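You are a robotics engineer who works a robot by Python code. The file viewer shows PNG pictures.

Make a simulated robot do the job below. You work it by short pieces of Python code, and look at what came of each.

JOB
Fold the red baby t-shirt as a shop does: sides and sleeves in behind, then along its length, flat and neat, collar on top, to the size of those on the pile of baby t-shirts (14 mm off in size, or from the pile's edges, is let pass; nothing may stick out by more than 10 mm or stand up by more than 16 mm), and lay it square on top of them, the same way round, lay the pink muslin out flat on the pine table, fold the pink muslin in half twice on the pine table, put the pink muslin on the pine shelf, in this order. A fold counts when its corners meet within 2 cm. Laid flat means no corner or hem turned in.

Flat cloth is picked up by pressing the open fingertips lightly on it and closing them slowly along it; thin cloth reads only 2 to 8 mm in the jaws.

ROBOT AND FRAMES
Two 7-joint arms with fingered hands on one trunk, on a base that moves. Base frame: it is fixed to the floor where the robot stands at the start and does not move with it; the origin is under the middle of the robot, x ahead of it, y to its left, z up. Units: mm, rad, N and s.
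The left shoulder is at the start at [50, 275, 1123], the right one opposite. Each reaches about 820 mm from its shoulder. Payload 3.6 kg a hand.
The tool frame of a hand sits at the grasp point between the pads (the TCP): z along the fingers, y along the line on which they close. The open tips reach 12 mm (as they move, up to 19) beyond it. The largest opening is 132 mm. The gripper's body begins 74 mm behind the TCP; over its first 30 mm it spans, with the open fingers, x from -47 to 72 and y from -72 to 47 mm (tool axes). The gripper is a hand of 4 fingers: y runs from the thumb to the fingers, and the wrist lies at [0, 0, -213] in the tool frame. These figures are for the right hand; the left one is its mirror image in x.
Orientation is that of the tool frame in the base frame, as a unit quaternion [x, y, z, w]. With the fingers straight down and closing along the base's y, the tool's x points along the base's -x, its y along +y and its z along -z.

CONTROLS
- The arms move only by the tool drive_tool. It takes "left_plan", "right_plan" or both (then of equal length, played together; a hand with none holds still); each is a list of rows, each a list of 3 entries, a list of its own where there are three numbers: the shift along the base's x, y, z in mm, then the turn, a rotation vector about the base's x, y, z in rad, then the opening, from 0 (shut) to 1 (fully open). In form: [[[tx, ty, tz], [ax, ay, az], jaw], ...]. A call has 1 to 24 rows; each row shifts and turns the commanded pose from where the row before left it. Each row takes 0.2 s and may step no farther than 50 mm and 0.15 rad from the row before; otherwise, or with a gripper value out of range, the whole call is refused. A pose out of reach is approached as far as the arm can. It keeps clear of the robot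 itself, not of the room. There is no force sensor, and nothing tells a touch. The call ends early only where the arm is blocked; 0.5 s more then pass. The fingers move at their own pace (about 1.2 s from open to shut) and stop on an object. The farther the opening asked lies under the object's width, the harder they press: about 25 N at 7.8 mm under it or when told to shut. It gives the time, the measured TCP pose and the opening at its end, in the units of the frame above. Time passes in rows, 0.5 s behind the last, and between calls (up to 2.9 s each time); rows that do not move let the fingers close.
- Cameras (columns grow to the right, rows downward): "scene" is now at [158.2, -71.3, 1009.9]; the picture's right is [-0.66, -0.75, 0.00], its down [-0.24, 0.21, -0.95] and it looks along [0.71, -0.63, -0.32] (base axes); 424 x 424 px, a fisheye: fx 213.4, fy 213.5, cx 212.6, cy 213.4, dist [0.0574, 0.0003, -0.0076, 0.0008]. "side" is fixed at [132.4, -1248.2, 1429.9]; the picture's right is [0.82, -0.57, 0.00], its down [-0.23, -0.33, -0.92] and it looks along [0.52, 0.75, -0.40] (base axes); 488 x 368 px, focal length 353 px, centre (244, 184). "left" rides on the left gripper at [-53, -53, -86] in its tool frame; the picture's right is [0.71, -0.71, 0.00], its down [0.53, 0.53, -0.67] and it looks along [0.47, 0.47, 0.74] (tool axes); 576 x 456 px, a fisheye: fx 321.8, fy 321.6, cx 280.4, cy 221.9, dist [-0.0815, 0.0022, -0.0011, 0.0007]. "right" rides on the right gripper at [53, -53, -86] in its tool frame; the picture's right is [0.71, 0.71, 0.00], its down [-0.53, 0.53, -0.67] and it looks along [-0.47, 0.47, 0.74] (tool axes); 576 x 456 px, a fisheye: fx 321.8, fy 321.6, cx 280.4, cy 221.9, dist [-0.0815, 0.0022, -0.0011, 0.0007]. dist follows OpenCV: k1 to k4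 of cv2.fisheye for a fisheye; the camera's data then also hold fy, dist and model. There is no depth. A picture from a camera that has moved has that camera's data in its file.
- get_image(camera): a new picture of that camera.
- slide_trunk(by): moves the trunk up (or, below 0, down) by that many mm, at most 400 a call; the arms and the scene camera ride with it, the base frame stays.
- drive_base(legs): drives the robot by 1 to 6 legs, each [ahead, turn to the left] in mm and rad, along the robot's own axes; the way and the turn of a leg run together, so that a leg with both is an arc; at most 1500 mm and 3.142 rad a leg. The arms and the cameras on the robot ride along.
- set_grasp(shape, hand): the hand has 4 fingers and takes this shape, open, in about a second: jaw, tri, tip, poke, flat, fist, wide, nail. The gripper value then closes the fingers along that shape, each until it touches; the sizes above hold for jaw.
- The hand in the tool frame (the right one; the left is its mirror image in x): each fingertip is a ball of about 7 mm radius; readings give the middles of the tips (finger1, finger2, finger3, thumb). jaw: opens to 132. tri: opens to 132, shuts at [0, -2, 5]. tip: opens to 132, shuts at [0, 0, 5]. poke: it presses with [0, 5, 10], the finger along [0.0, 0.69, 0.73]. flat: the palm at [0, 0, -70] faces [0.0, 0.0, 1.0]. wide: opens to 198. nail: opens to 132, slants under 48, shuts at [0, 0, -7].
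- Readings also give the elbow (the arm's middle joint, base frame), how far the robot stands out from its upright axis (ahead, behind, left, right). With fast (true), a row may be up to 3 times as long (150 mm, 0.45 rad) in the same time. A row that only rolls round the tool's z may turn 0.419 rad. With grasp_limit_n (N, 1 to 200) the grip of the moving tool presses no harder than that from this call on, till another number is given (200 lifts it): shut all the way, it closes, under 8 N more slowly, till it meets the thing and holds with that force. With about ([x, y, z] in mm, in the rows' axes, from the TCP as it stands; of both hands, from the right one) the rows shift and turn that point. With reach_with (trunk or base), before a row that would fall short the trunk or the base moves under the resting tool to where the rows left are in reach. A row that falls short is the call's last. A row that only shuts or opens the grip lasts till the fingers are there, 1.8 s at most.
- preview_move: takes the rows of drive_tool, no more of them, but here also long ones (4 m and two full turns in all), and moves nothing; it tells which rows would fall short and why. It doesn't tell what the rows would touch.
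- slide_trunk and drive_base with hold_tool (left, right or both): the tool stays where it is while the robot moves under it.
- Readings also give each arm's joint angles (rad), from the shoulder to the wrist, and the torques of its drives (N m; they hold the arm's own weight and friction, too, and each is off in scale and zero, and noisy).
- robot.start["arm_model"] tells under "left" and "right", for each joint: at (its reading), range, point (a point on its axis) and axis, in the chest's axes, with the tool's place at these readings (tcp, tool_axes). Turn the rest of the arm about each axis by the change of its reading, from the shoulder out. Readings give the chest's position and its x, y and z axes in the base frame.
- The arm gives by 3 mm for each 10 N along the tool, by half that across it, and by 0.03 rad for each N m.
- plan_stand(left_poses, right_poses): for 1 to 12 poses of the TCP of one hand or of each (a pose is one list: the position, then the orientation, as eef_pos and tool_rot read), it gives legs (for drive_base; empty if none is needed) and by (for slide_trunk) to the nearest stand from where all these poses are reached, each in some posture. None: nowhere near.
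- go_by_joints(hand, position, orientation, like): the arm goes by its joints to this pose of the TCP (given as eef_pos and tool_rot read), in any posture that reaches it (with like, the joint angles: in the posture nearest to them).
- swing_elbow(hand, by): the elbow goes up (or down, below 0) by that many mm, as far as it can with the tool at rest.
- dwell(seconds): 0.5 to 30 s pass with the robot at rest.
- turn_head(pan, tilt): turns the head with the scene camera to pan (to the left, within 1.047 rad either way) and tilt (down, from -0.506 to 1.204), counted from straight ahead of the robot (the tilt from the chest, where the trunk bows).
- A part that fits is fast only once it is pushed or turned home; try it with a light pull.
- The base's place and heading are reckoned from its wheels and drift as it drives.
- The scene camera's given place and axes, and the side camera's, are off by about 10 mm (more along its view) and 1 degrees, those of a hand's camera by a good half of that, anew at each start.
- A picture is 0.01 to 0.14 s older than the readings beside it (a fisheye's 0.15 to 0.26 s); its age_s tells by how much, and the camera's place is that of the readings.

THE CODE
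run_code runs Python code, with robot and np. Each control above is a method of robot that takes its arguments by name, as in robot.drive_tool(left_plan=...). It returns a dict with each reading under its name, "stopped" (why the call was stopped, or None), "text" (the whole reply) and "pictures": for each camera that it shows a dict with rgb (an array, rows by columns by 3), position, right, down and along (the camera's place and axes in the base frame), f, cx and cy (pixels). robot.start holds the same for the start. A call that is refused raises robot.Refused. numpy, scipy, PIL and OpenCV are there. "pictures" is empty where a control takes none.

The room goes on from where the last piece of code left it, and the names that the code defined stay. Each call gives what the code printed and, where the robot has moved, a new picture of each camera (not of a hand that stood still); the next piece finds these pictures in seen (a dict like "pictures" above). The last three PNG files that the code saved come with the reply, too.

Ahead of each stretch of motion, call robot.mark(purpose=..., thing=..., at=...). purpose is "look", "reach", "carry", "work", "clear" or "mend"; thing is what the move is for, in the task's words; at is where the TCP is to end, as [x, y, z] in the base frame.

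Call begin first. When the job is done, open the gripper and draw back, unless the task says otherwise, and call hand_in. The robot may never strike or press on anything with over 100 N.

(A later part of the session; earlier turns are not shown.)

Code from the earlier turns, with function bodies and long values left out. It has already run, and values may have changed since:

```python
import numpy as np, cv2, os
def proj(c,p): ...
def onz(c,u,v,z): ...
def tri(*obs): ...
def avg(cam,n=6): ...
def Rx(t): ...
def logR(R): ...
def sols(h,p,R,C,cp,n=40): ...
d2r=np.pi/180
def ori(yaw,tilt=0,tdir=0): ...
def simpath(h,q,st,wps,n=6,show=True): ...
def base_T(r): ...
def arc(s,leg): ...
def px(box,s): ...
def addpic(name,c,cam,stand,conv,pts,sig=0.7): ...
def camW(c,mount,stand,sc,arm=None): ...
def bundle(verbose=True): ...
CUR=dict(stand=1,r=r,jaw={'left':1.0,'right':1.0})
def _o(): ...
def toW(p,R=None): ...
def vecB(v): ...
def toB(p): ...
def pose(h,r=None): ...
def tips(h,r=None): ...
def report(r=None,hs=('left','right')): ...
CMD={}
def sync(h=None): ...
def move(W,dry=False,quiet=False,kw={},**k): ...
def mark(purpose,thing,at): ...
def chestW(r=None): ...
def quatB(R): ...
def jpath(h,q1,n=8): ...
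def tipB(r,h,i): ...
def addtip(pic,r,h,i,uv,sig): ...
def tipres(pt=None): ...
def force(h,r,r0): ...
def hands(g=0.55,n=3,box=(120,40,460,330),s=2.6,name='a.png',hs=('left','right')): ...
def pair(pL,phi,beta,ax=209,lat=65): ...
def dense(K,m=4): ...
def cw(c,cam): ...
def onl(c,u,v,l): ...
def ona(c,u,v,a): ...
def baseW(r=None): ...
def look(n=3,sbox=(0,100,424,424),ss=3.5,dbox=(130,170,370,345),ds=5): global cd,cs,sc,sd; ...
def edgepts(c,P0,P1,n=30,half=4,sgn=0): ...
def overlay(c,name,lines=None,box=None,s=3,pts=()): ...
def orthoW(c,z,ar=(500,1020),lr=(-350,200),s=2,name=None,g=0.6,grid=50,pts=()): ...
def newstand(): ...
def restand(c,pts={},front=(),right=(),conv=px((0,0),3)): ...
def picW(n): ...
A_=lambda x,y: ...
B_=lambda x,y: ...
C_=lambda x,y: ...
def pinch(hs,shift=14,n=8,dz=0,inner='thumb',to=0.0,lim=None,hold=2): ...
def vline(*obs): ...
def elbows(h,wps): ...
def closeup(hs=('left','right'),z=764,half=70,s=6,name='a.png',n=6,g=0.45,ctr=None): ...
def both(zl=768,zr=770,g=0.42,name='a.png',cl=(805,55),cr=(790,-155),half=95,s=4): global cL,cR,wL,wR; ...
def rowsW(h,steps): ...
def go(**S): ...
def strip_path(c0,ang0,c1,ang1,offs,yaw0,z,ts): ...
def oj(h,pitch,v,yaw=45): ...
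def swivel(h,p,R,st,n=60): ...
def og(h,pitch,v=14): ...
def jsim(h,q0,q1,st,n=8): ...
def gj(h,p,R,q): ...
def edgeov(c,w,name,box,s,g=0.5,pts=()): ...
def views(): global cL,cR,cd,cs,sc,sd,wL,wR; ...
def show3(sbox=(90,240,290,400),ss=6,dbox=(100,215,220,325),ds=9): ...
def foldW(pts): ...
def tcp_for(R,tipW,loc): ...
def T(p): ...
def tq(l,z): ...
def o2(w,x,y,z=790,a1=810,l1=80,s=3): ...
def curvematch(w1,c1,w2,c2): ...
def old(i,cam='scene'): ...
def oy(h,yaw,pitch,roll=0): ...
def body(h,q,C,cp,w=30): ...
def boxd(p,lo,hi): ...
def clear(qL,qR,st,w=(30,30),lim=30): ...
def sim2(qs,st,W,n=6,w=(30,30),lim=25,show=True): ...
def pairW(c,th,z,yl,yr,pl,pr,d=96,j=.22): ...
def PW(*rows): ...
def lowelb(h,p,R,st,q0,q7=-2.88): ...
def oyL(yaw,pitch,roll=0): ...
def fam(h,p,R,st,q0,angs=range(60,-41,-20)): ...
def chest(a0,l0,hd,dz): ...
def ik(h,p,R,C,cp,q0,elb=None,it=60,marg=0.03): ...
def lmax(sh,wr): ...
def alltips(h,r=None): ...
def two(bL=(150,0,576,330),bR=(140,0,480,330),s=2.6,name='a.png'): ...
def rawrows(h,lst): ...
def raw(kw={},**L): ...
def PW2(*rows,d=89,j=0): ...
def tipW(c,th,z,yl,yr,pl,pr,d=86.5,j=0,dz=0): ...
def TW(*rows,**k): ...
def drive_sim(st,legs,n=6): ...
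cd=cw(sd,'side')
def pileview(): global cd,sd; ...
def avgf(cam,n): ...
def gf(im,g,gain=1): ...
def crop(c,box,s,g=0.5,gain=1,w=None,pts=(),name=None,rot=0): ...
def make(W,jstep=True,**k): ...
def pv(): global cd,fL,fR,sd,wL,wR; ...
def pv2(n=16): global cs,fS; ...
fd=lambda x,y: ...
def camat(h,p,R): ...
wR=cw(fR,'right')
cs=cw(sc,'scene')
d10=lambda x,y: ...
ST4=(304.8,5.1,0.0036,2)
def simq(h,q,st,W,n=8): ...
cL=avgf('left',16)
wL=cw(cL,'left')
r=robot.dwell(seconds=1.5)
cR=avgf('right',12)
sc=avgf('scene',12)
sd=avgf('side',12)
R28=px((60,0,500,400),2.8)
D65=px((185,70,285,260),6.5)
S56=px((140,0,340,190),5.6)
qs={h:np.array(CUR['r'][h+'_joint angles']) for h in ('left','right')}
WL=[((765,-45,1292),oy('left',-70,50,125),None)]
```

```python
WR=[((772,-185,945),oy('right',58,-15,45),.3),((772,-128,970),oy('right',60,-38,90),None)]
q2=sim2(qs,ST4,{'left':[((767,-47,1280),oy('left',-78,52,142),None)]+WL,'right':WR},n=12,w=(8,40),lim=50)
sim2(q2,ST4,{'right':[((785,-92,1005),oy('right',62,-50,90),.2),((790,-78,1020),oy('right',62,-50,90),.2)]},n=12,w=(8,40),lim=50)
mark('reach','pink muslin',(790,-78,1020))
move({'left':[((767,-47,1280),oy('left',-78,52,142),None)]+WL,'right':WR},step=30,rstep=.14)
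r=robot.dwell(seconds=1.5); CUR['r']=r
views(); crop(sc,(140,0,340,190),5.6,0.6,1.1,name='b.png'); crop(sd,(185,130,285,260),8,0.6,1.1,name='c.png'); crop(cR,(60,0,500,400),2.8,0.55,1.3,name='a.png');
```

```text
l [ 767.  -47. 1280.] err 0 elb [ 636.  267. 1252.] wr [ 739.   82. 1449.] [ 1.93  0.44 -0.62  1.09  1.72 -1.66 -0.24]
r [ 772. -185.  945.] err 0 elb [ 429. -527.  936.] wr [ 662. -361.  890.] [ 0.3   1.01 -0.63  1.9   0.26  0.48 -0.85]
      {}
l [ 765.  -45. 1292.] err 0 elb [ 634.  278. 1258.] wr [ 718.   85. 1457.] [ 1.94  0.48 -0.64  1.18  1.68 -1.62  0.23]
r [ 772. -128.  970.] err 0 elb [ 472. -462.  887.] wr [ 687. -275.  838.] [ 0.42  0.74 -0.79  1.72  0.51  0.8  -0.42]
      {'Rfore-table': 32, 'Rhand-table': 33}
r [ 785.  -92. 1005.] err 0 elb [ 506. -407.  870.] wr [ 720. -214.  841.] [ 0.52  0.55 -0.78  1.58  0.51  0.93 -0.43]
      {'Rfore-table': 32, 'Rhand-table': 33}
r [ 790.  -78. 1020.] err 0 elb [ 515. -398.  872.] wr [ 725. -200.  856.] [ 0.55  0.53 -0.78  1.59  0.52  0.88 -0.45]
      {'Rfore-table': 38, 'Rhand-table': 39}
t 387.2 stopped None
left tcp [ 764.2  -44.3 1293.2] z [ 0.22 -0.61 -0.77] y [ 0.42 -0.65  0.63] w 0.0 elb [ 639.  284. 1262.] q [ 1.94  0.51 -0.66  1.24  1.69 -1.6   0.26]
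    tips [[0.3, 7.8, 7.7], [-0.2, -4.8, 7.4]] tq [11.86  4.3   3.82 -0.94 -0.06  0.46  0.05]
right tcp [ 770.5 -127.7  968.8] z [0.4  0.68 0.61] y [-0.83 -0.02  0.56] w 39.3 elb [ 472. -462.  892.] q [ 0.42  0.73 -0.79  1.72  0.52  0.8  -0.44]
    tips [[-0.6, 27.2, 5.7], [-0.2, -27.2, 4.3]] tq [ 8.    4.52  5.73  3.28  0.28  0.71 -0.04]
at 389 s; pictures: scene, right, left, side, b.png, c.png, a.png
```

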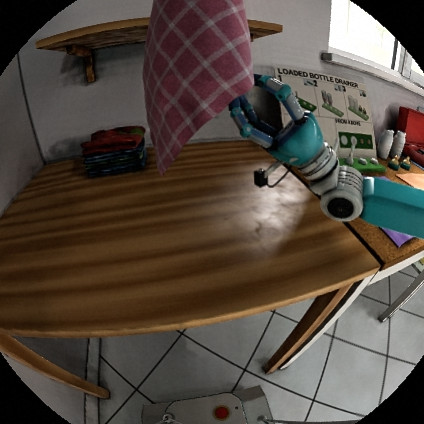

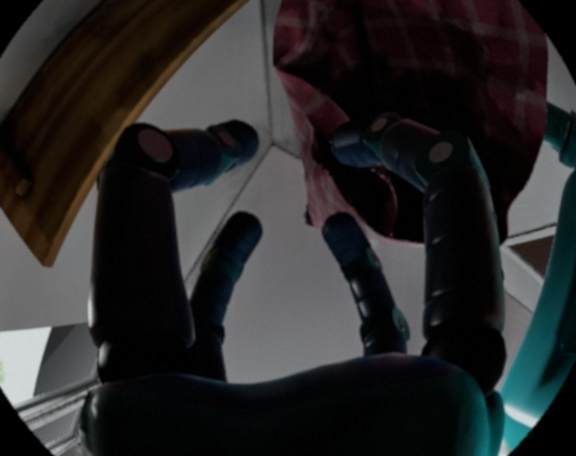

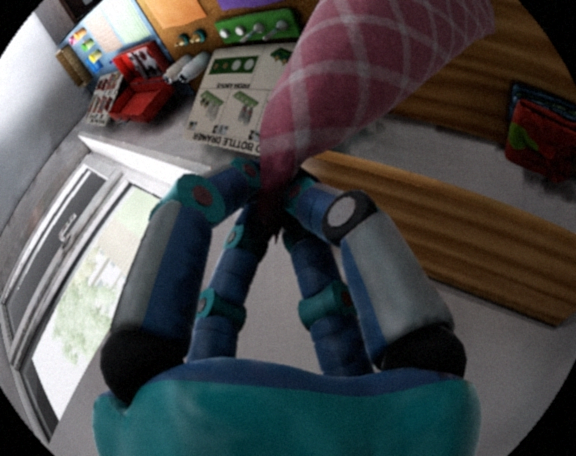

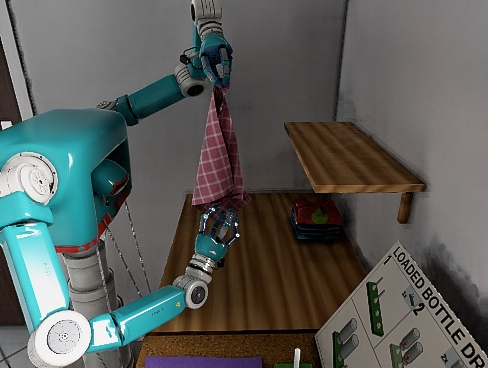

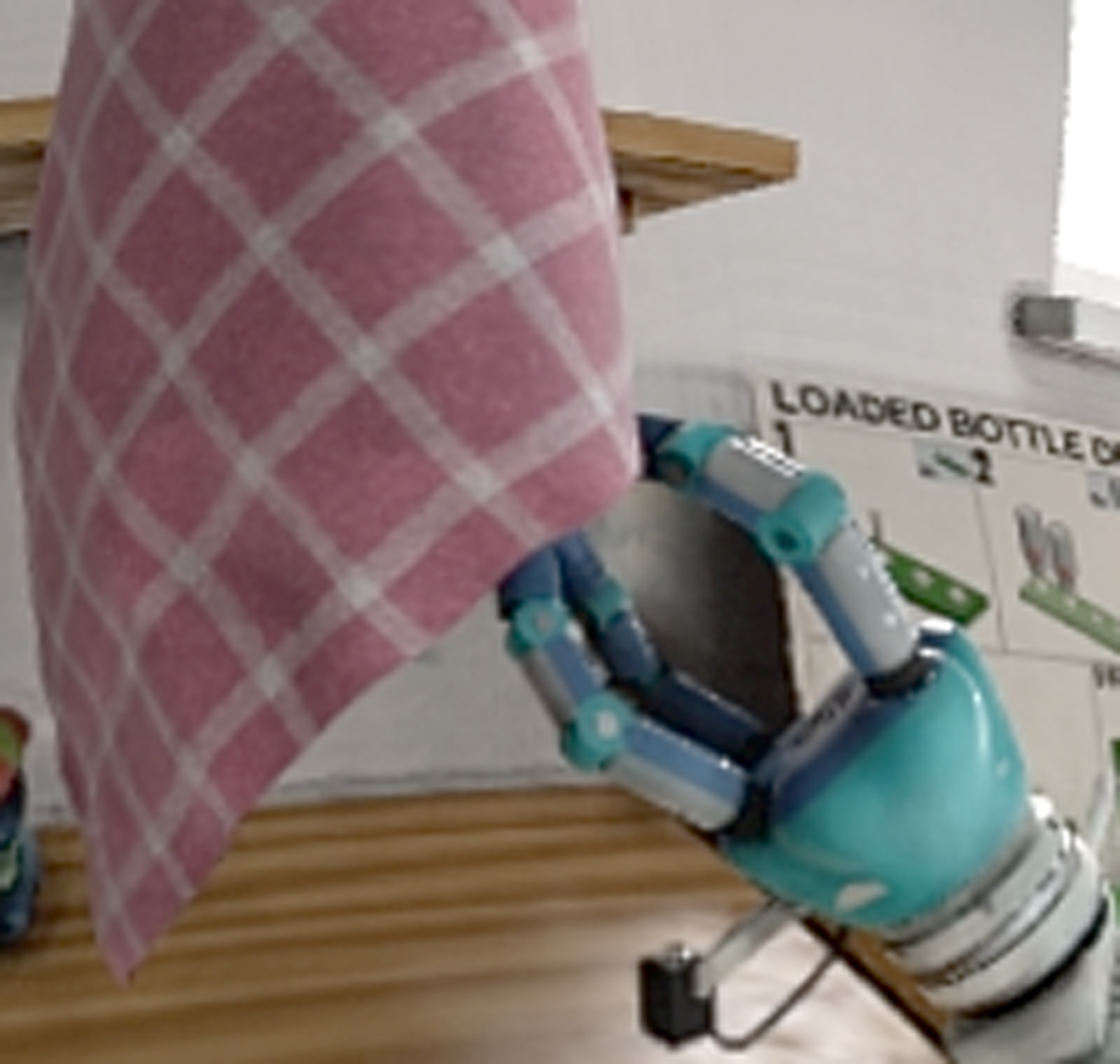

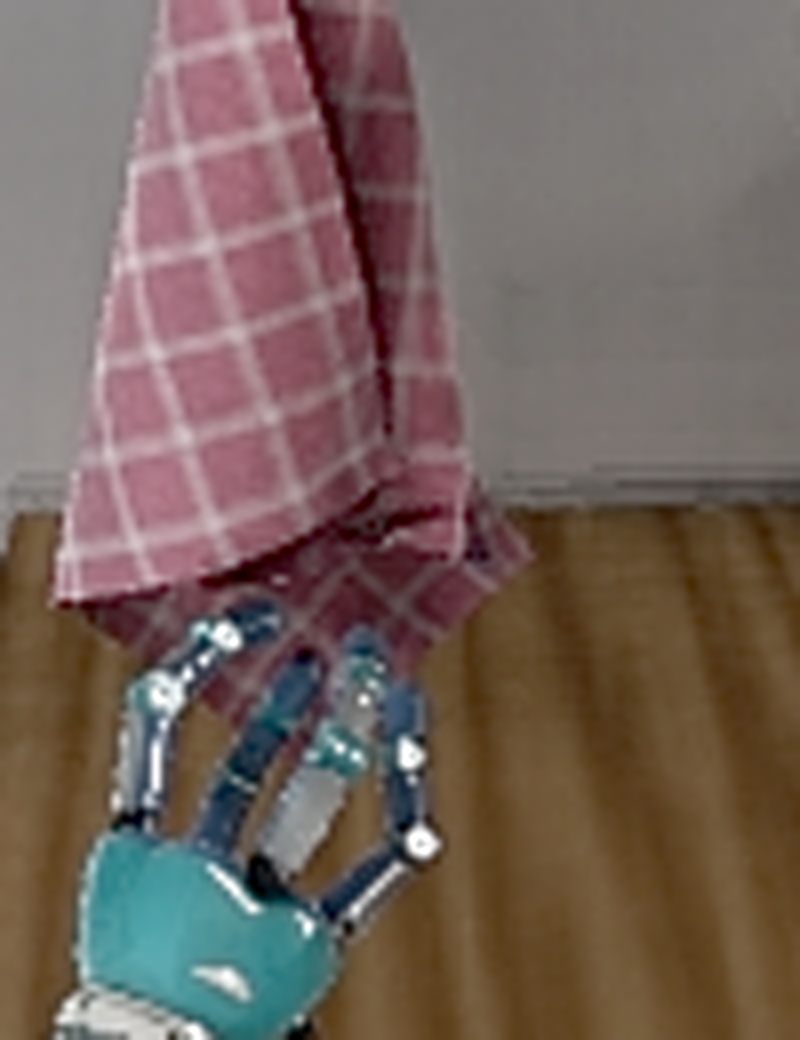

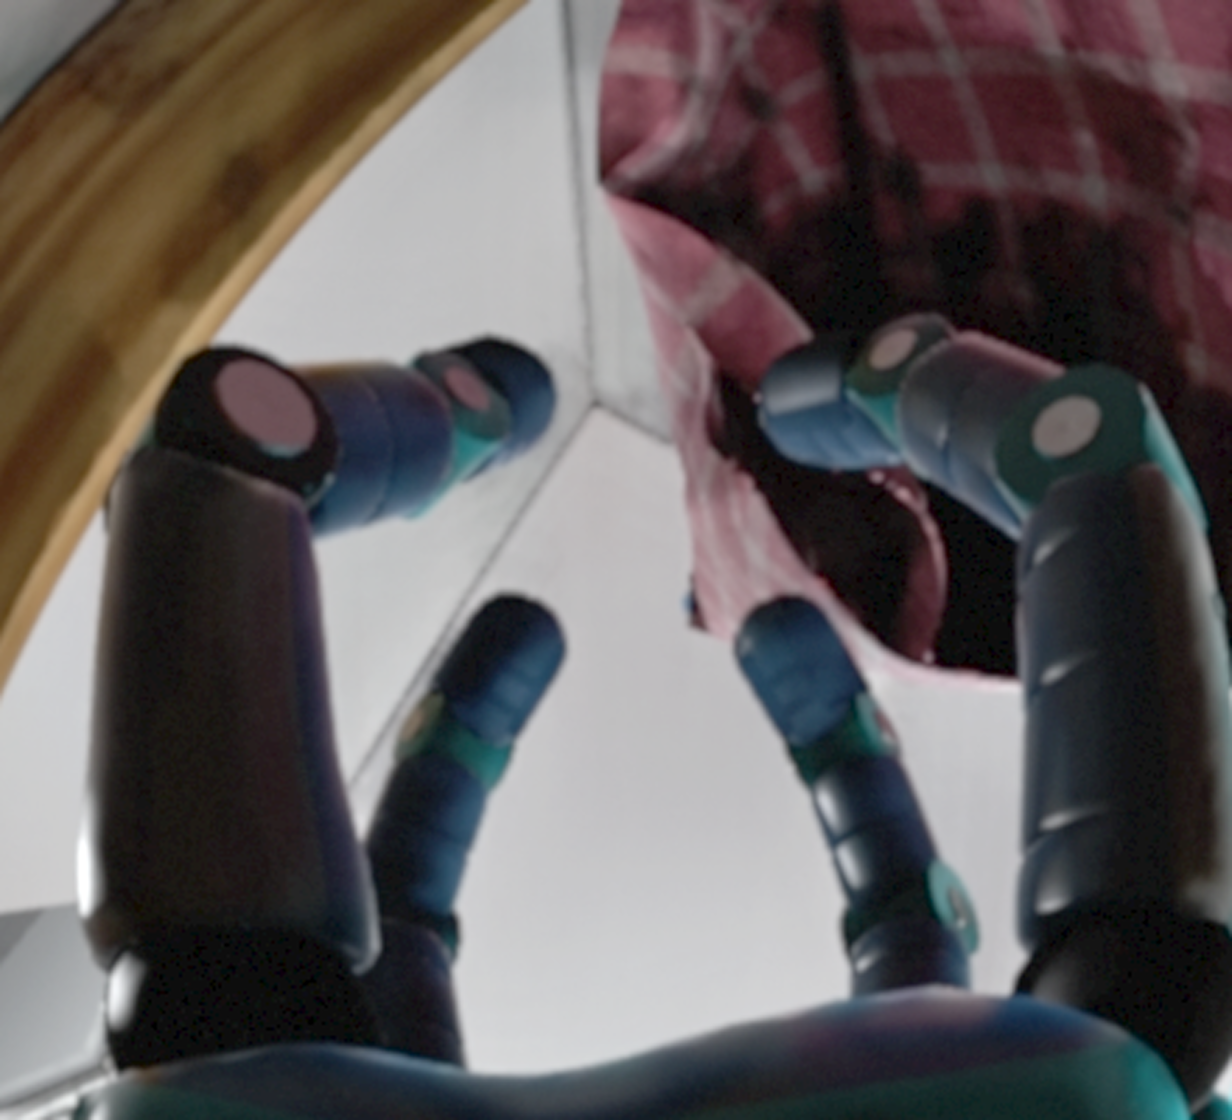

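```python
cR=avgf('right',24); sd=avgf('side',24); W1=(cR,dict(wR))
crop(cR,(255,40,435,260),5.5,0.45,1.5,name='a.png'); crop(sd,(190,165,260,220),16,0.6,1.1,name='c.png')
D8=px((185,130,285,260),8)
for r_ in [(715,440),(712,370),(735,470),(690,320)]: print(r_,tri((wR,*R28(*r_)),(cd,*D8(388,478))))
print('ridge',tri((wR,*R28(603,185)),(cd,*D8(460,560))))
print(np.round(alltips('right')),np.round(wR['position']))
```

```text
(715, 440) (array([ 779.8 ,  -89.19, 1023.7 ]), [2.2, 2.2])
(712, 370) (array([ 783.21,  -78.48, 1018.33]), [1.4, 1.4])
(735, 470) (array([ 776.7 ,  -92.1 , 1025.17]), [5.3, 5.3])
(690, 320) (array([ 787.29,  -72.68, 1014.73]), [5.6, 5.6])
ridge (array([809.12, -72.46, 983.4 ]), [3.1, 3.1])
[[ 762. -104.  957.]
 [ 751. -125.  988.]
 [ 784. -143.  986.]
 [ 795. -125.  956.]] [ 760. -156.  861.]
at 389 s; pictures: a.png, c.png
```

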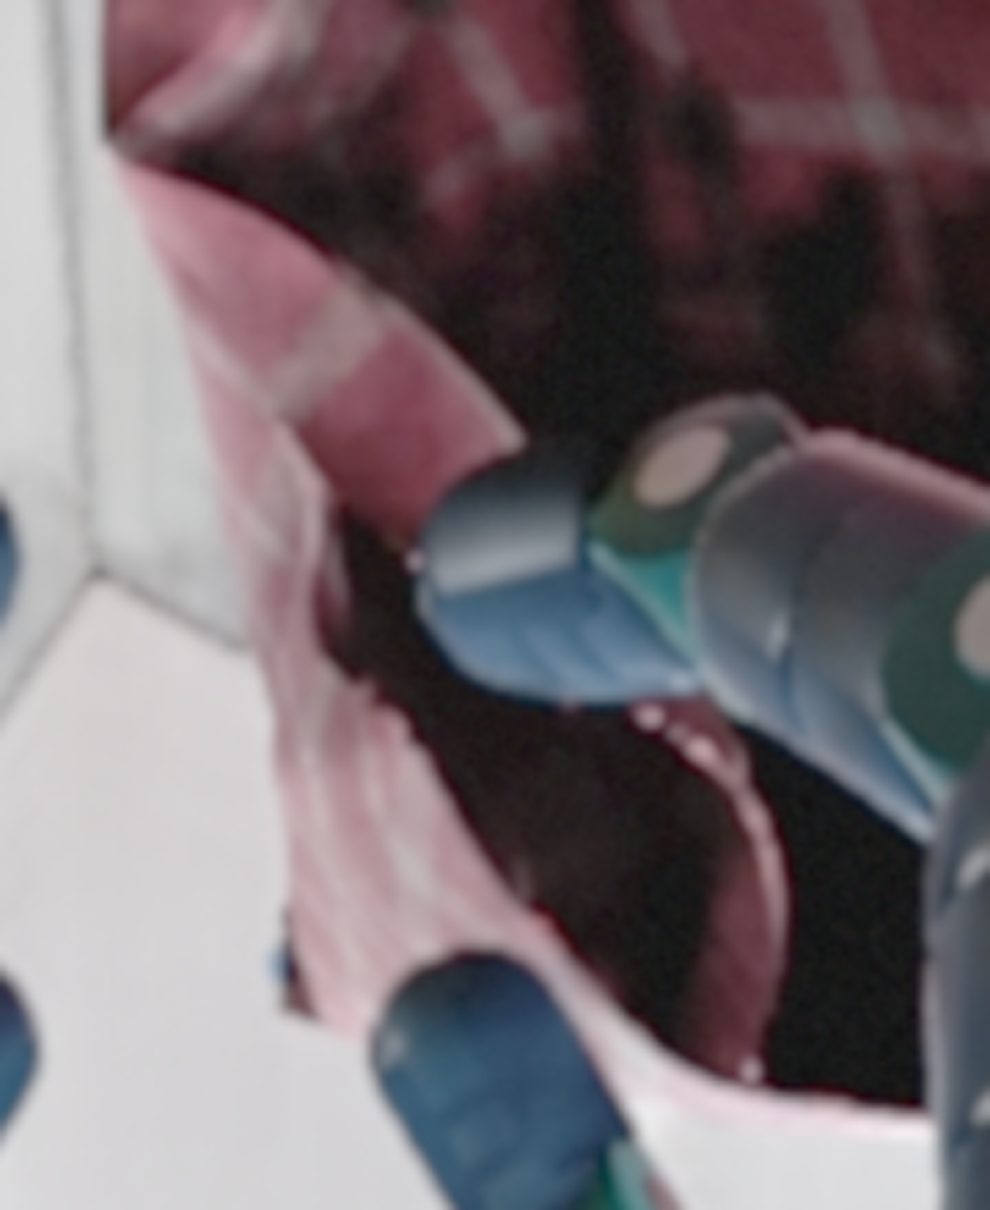

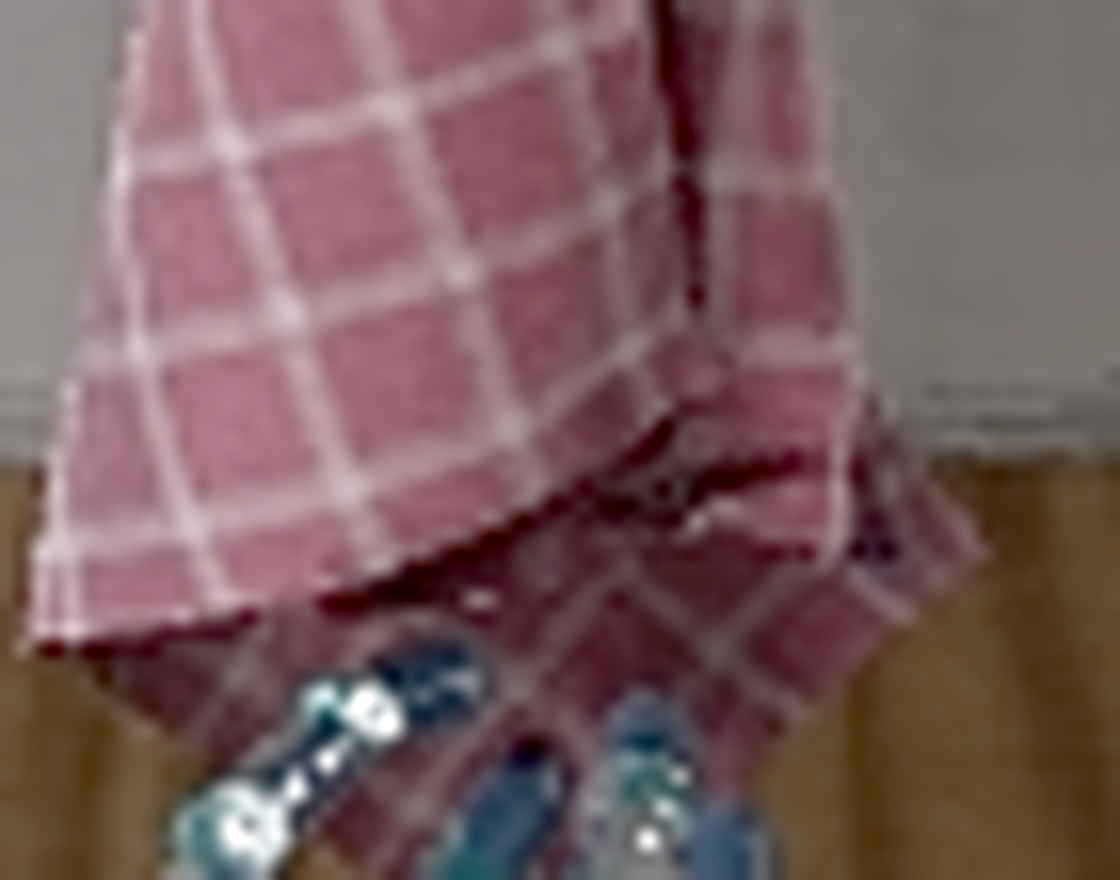

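```python
def curve(c1,p1,c2,p2):
    P=np.vstack([np.linspace(p2[i],p2[i+1],30) for i in range(len(p2)-1)]); out=[]
    for uv in p1:
        best=min(((tri((c1,*uv),(c2,*x))) for x in P),key=lambda t:t[1][0]); out.append(best[0]); print(np.round(uv),best[0].round(),best[1][0])
    return np.array(out)
A55=px((255,40,435,260),5.5); D16=px((190,165,260,220),16)
H=curve(wR,[A55(*x) for x in [(290,420),(330,490),(320,630),(400,710),(450,800),(530,910),(640,1040),(750,1090),(920,1115)]],cd,[D16(*x) for x in [(720,370),(655,420),(545,495),(380,570),(225,615),(30,650)]])
print('inner hem at z~985',[onz(wR,*A55(*x),985).round() for x in [(110,150),(330,260),(520,440),(740,760),(785,900),(750,1075)]])
print('lobe',tri((cs,*S56(637,480)),(cd,*D16(225,615))),tri((cs,*S56(637,480)),(cd,*D16(120,635))))
```

```text
[307. 116.] [ 789.  -71. 1019.] 3.5
[315. 129.] [ 786.  -75. 1022.] 0.0
[313. 154.] [ 779.  -89. 1023.] 0.0
[327. 169.] [ 768.  -95. 1017.] 0.0
[336. 185.] [ 760. -101. 1014.] 0.1
[351. 205.] [ 749. -108. 1010.] 0.1
[371. 229.] [ 735. -114. 1006.] 0.2
[391. 238.] [ 726. -114. 1002.] 0.2
[422. 242.] [ 712. -110.  996.] 0.1
inner hem at z~985 [array([813., -72., 985.]), array([791., -73., 985.]), array([769., -81., 985.]), array([742., -96., 985.]), array([ 734., -104.,  985.]), array([ 730., -118.,  985.])]
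lobe (array([ 702.59, -105.54,  987.47]), [3.8, 3.8]) (array([ 685.46, -100.62,  985.34]), [0.2, 0.2])
at 389 s; pictures: none, as the robot has not moved
```

```python
RK=oy('right',46,-54,90)
qs={h:np.array(CUR['r'][h+'_joint angles']) for h in ('left','right')}
WR=[((781,-116,987),RK,.2),((766,-98,989),RK,None)]
sim2(qs,ST4,{'right':WR+[((775,-88,1029),RK,None)]},n=8,w=(8,26),lim=50)
move({'right':WR},step=12,rstep=.1)
cR=avgf('right',16); wR=cw(cR,'right'); sd=avg('side',16); W2=(cR,dict(wR))
crop(cR,(200,40,420,300),4.6,0.45,1.5,name='a.png'); crop(sd,(190,165,260,220),16,0.6,1.1,name='c.png'); print(np.round(alltips('right')))
```

```text
r [ 781. -116.  987.] err 0 elb [ 467. -387.  838.] wr [ 693. -207.  813.] [ 0.38  0.45 -0.68  1.59  0.51  0.94 -0.69]
      {'Rfore-table': 8, 'Rhand-table': 9}
r [766. -98. 989.] err 0 elb [ 460. -379.  831.] wr [ 678. -189.  815.] [ 0.35  0.42 -0.7   1.64  0.5   0.91 -0.74]
      {'Rfore-table': 8, 'Rhand-table': 9}
r [ 775.  -88. 1029.] err 0 elb [ 473. -373.  835.] wr [ 687. -179.  855.] [ 0.39  0.4  -0.66  1.71  0.53  0.79 -0.76]
      {'Rfore-table': 20, 'Rhand-table': 21}
t 390.7 stopped None
right tcp [764.8 -98.  987.5] z [0.41 0.42 0.81] y [-0.9   0.08  0.42] w 26.4 elb [ 458. -377.  836.] q [ 0.35  0.41 -0.69  1.63  0.48  0.92 -0.74]
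    tips [[0.4, 19.0, 5.0], [-0.3, -20.1, 5.3]] tq [ 8.05  1.93  4.29  4.24  0.16  0.43 -0.01]
[[ 765.  -78.  983.]
 [ 750.  -94.  999.]
 [ 769. -114. 1000.]
 [ 785.  -98.  983.]]
at 391 s; pictures: scene, right, side, a.png, c.png
```

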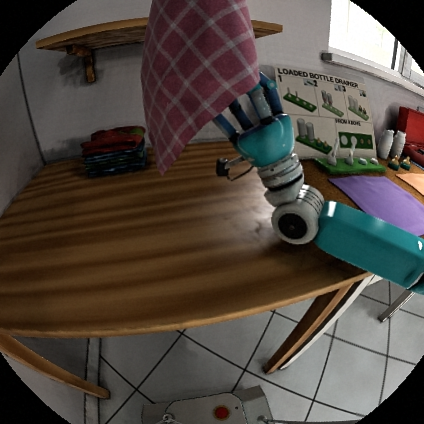

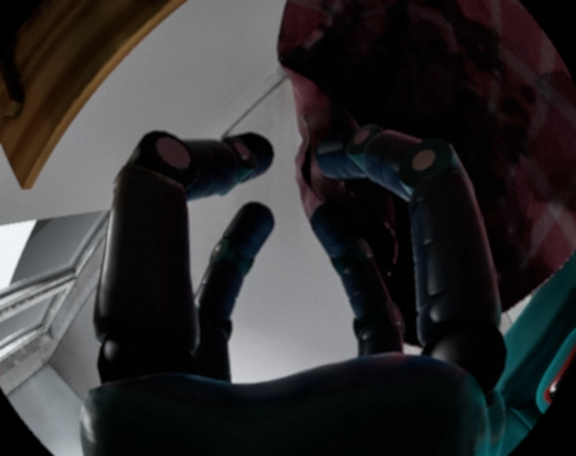

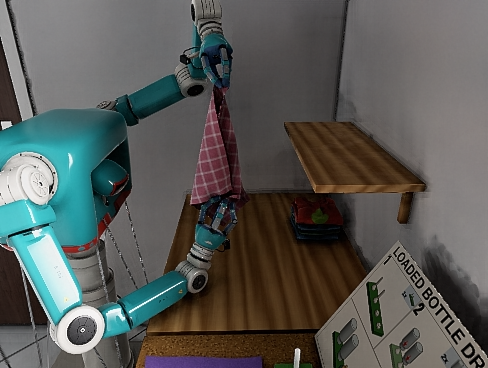

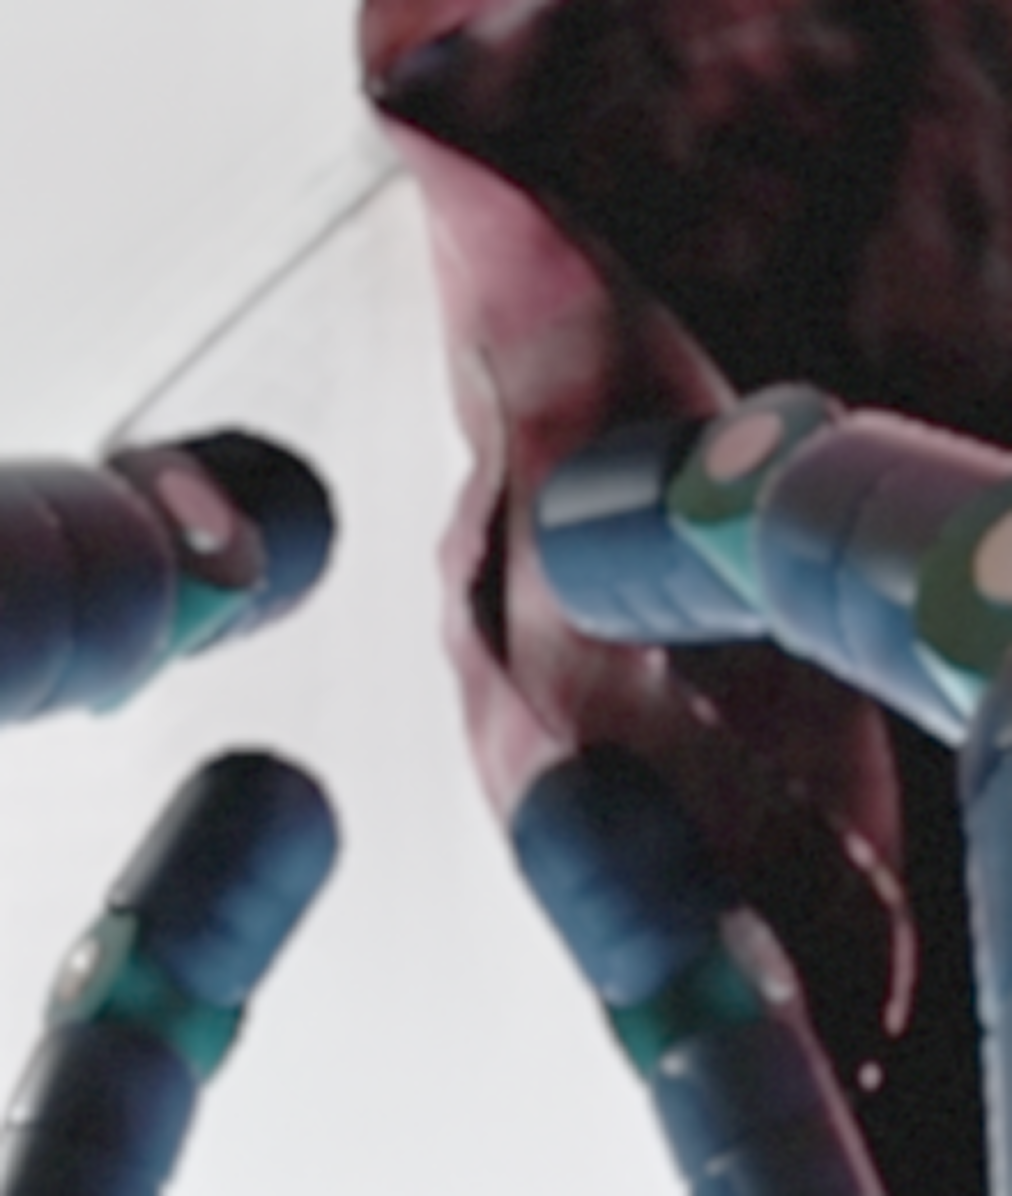

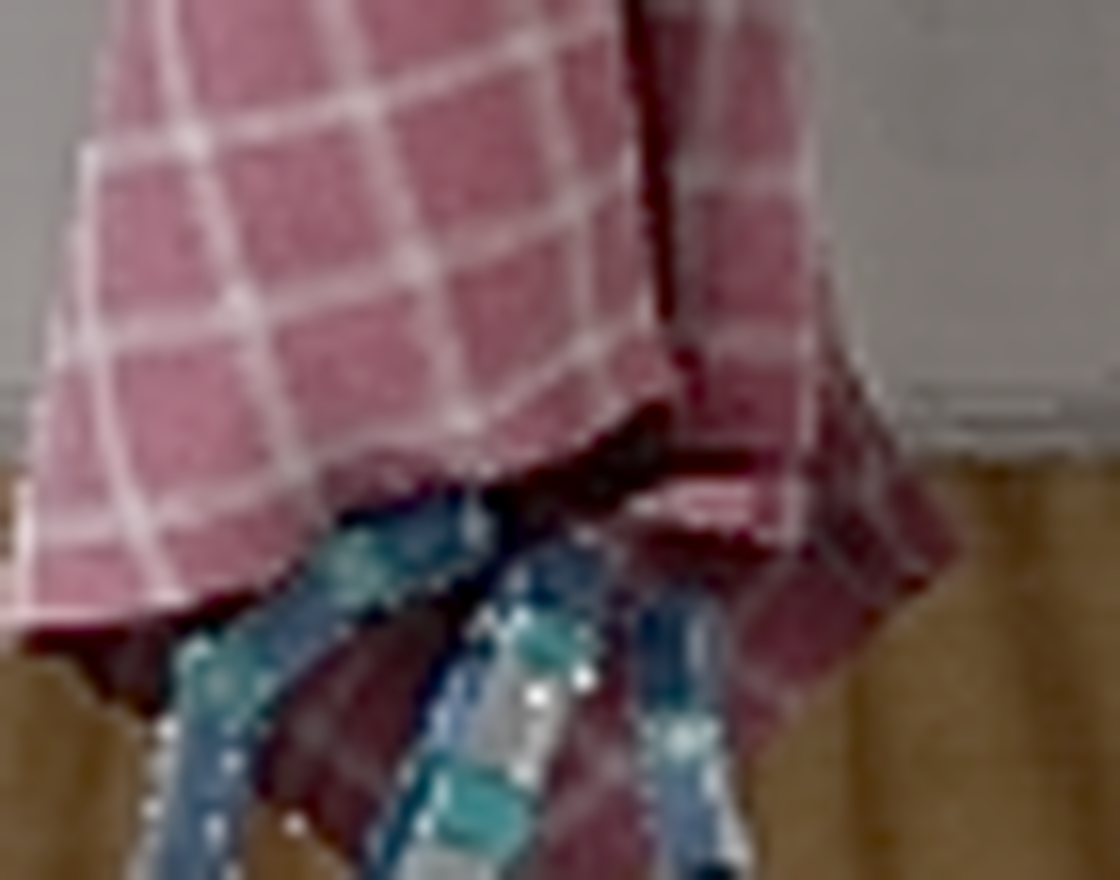

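```python
A46=px((200,40,420,300),4.6)
print('outer'); H=curve(wR,[A46(*x) for x in [(485,345),(505,440),(470,590),(520,690),(570,740)]],cd,[D16(*x) for x in [(690,380),(610,425),(500,470),(330,520),(180,610)]])
print('inner'); H2=curve(wR,[A46(*x) for x in [(380,110),(520,190),(620,280),(730,410)]],cd,[D16(*x) for x in [(800,548),(700,535),(620,520),(560,540),(480,600)]])
print('J',tri((wR,*A46(895,1030)),(cd,*D16(292,822))))
p,R=pose('right'); n=np.array([-np.sin(46*d2r),np.cos(46*d2r),0]); t=np.array([np.cos(46*d2r),np.sin(46*d2r),0])
for nm,X in (('outer',H),('inner',H2),('tips',np.array(alltips('right')))): print(nm,np.round(np.c_[(X-p)@t,(X-p)@n,X[:,2]]).tolist())
```

```text
outer
[305. 115.] [ 783.  -68. 1017.] 2.7
[309. 135.] [ 778.  -74. 1018.] 0.1
[302. 168.] [ 770.  -87. 1019.] 0.0
[313. 190.] [ 760.  -91. 1016.] 0.1
[324. 200.] [ 754.  -91. 1013.] 0.1
inner
[282.  64.] [800. -67. 984.] 1.2
[313.  81.] [789. -65. 985.] 0.1
[334. 100.] [779. -64. 986.] 0.1
[358. 129.] [766. -65. 988.] 0.0
J (array([723.28, -96.3 , 953.6 ]), [12.0, 12.0])
outer [[34.0, 7.0, 1017.0], [27.0, 7.0, 1018.0], [12.0, 4.0, 1019.0], [2.0, 9.0, 1016.0], [-3.0, 13.0, 1013.0]]
inner [[47.0, -4.0, 984.0], [41.0, 6.0, 985.0], [34.0, 13.0, 986.0], [24.0, 22.0, 988.0]]
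tips [[15.0, 14.0, 983.0], [-8.0, 14.0, 999.0], [-8.0, -14.0, 1000.0], [14.0, -14.0, 983.0]]
at 391 s; pictures: none, as the robot has not moved
```

```python
p0=CMD['right'][0].copy()
WR=[(p0+7*t+2*n+[0,0,4],RK,None),(p0+11*t+5*n+[0,0,13],RK,None),(p0+10*t+6*n+[0,0,39],RK,None)]
move({'right':WR},step=8)
cR=avgf('right',16); wR=cw(cR,'right'); sd=avg('side',16)
crop(cR,(200,40,420,300),4.6,0.45,1.5,name='a.png'); crop(sd,(190,155,260,210),16,0.6,1.1,name='c.png'); print(np.round(alltips('right')))
```

```text
t 392.6 stopped None
right tcp [ 768.1  -86.6 1026.6] z [0.42 0.42 0.81] y [-0.9   0.08  0.42] w 26.4 elb [ 469. -374.  840.] q [ 0.38  0.4  -0.67  1.73  0.53  0.79 -0.79]
    tips [[0.4, 19.0, 5.0], [-0.3, -20.1, 5.3]] tq [ 8.97  0.47  3.82  4.18  0.06  0.49 -0.03]
[[ 768.  -66. 1022.]
 [ 753.  -83. 1038.]
 [ 773. -103. 1039.]
 [ 788.  -86. 1023.]]
at 393 s; pictures: scene, right, side, a.png, c.png
```

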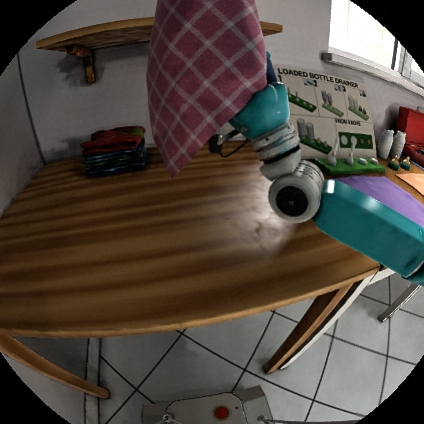

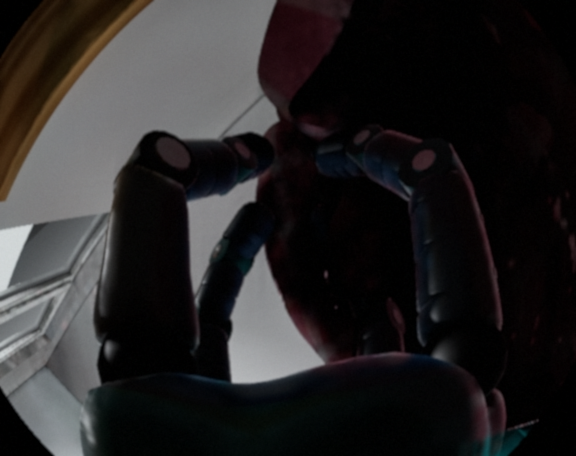

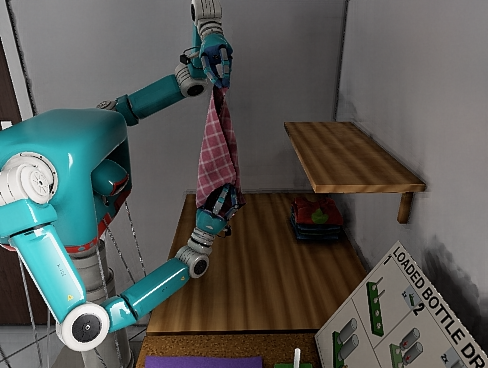

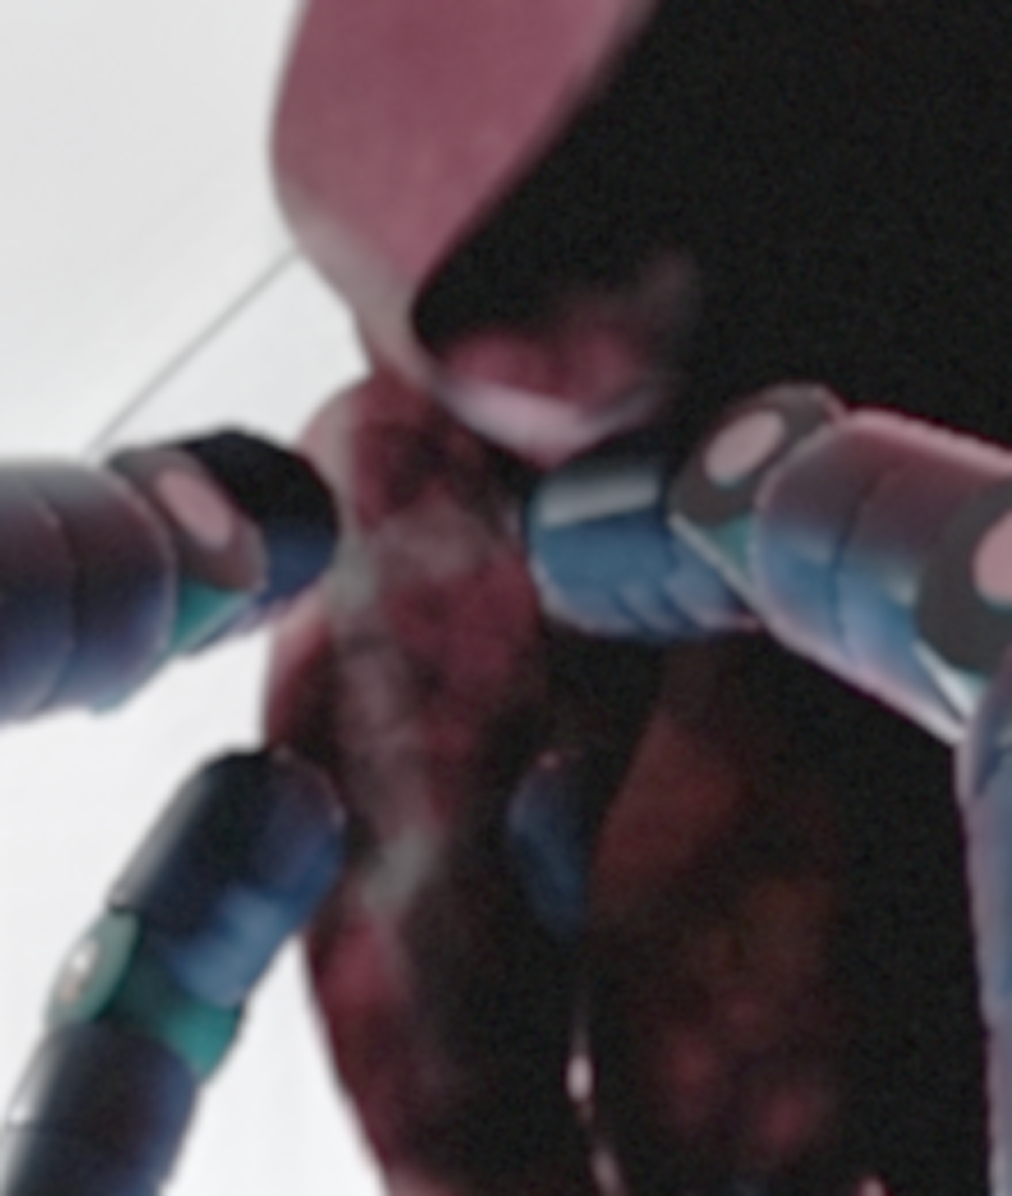

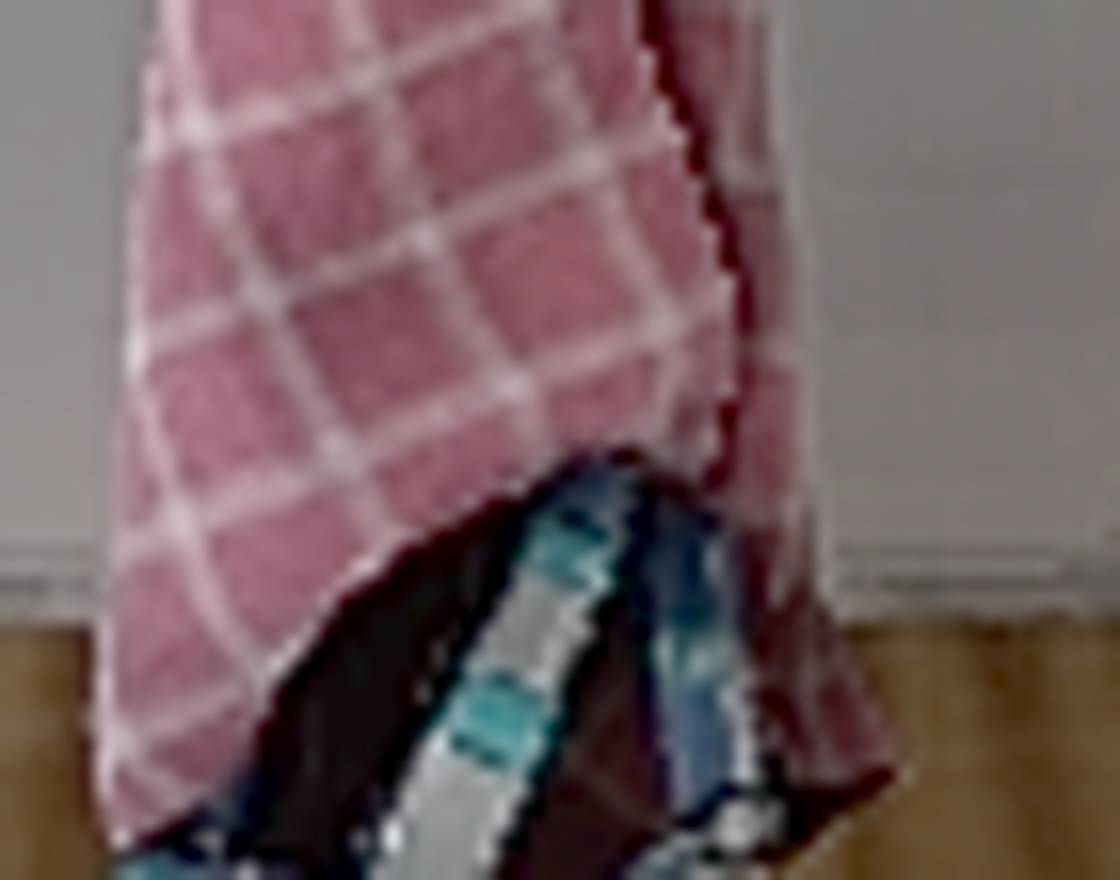

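```python
import inspect
report()
```

```text
t 392.6 stopped None
left tcp [ 764.   -44.5 1293.1] z [ 0.22 -0.61 -0.76] y [ 0.42 -0.65  0.63] w 0.0 elb [ 639.  284. 1262.] q [ 1.94  0.51 -0.66  1.24  1.69 -1.6   0.26]
    tips [[0.3, 7.8, 7.7], [-0.2, -4.8, 7.4]] tq [12.04  4.24  3.87 -1.05 -0.06  0.42  0.09]
right tcp [ 768.1  -86.6 1026.6] z [0.42 0.42 0.81] y [-0.9   0.08  0.42] w 26.4 elb [ 469. -374.  840.] q [ 0.38  0.4  -0.67  1.73  0.53  0.79 -0.79]
    tips [[0.4, 19.0, 5.0], [-0.3, -20.1, 5.3]] tq [ 8.97  0.47  3.82  4.18  0.06  0.49 -0.03]
at 393 s; pictures: none, as the robot has not moved
```

```python
views()
tp=alltips('right'); print(np.round(tp,1))
print(wR['position'],wL['position'],cs['position'],cd['position'])
crop(cR,(0,0,576,456),2,0.7,w=wR,pts=tp,name='a.png')
u=proj(cs,pose('right')[0]).round().astype(int); print(u)
crop(sc,(max(u[0]-60,0),max(u[1]-110,0),u[0]+60,u[1]+90),6,0.7,w=cs,pts=tp,name='b.png')
u=proj(cd,pose('right')[0]).round().astype(int); print(u)
crop(sd,(u[0]-50,u[1]-70,u[0]+50,u[1]+60),8,0.7,w=cd,pts=tp,name='c.png')
```

```text
[[ 768.2  -66.1 1022.2]
 [ 753.   -82.6 1038.5]
 [ 772.5 -102.7 1039.3]
 [ 788.5  -86.3 1022.5]]
[772.72 -89.1  915.34] [ 676.41   21.4  1336.03] [466.03 -11.83 998.64] [ 794.18 -943.31 1416.23]
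[221  50]
[228 188]
at 393 s; pictures: a.png, b.png, c.png
```

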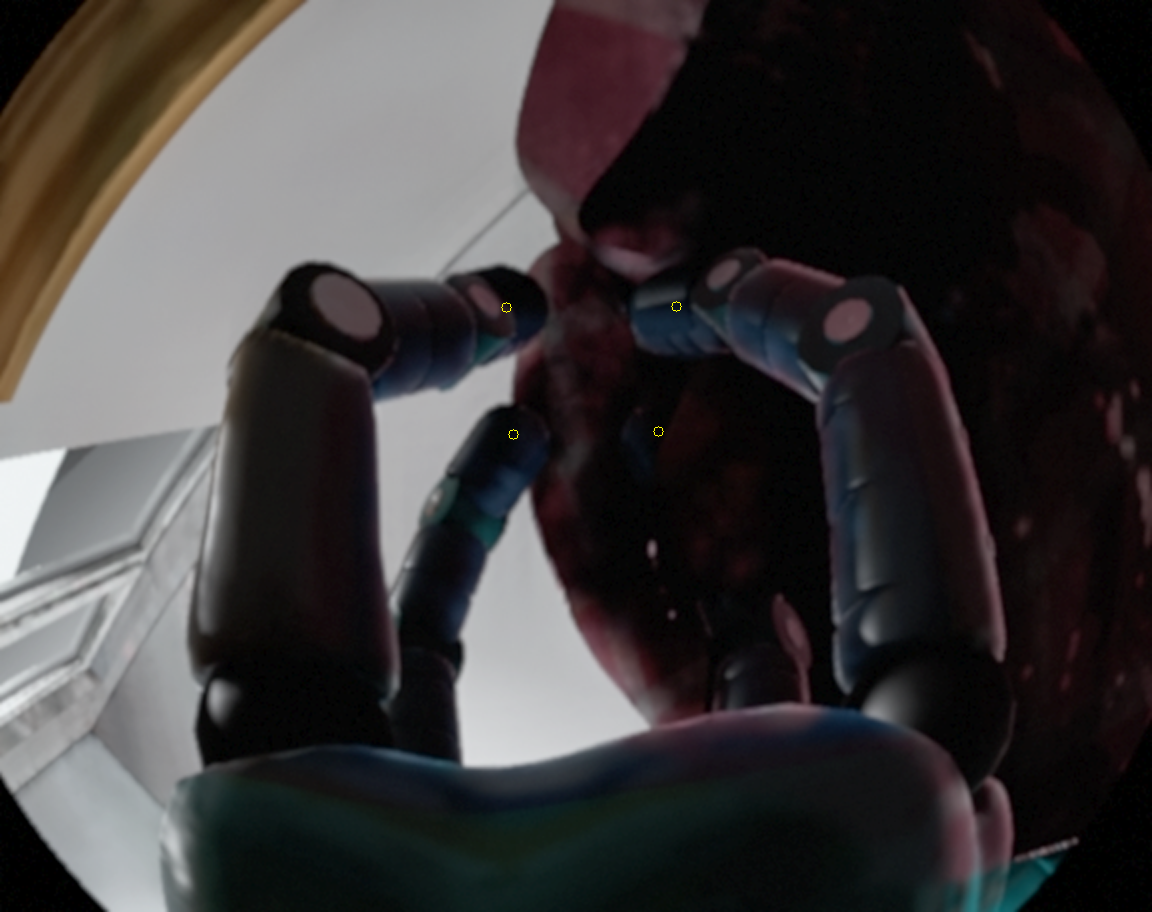

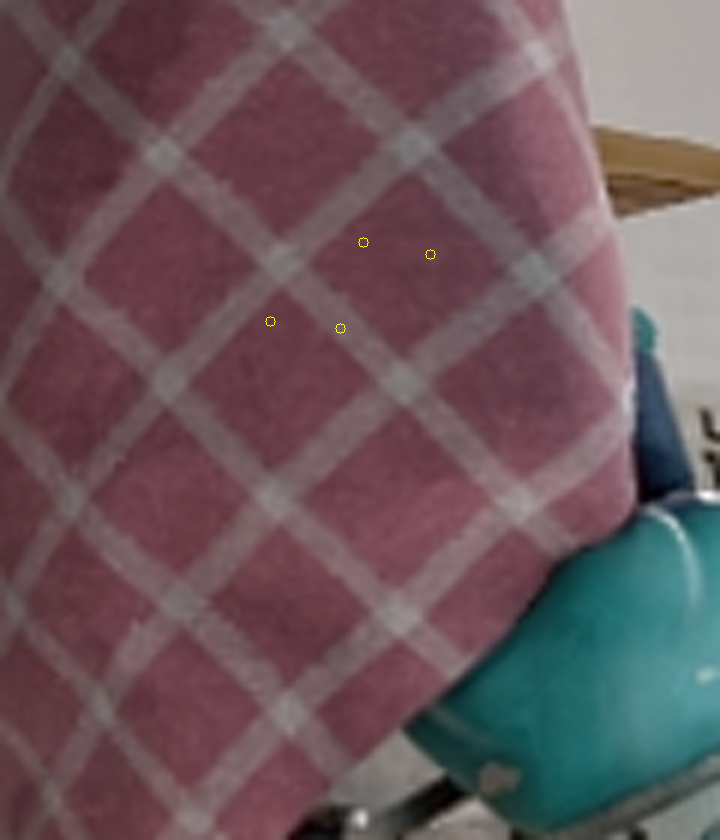

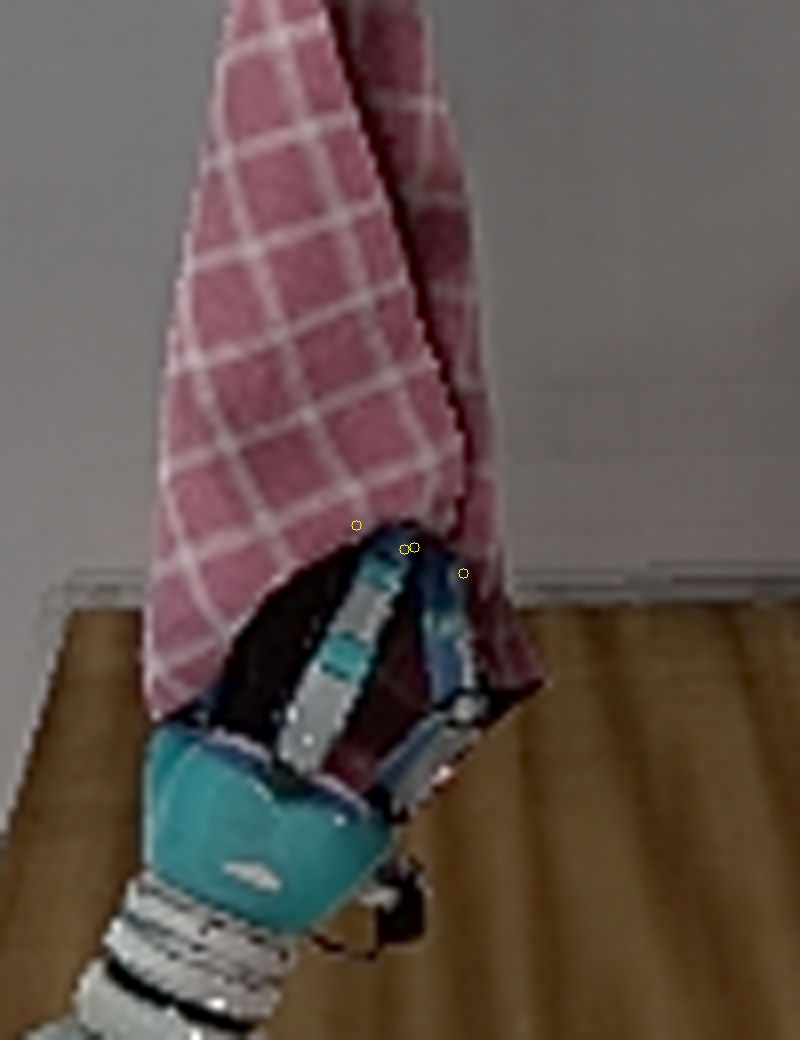

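```python
cR=avg('right',30); wR=cw(cR,'right')
crop(cR,(190,40,420,380),4,0.4,gain=1.5,w=wR,pts=tp,name='a.png')
crop(cL,(0,0,576,456),2,0.7,w=wL,pts=tp,name='b.png')
sd=avg('side',12); cd=cw(sd,'side')
crop(sd,(170,70,290,260),6,0.7,w=cd,pts=tp,name='c.png')
```

```text
at 393 s; pictures: a.png, b.png, c.png
```

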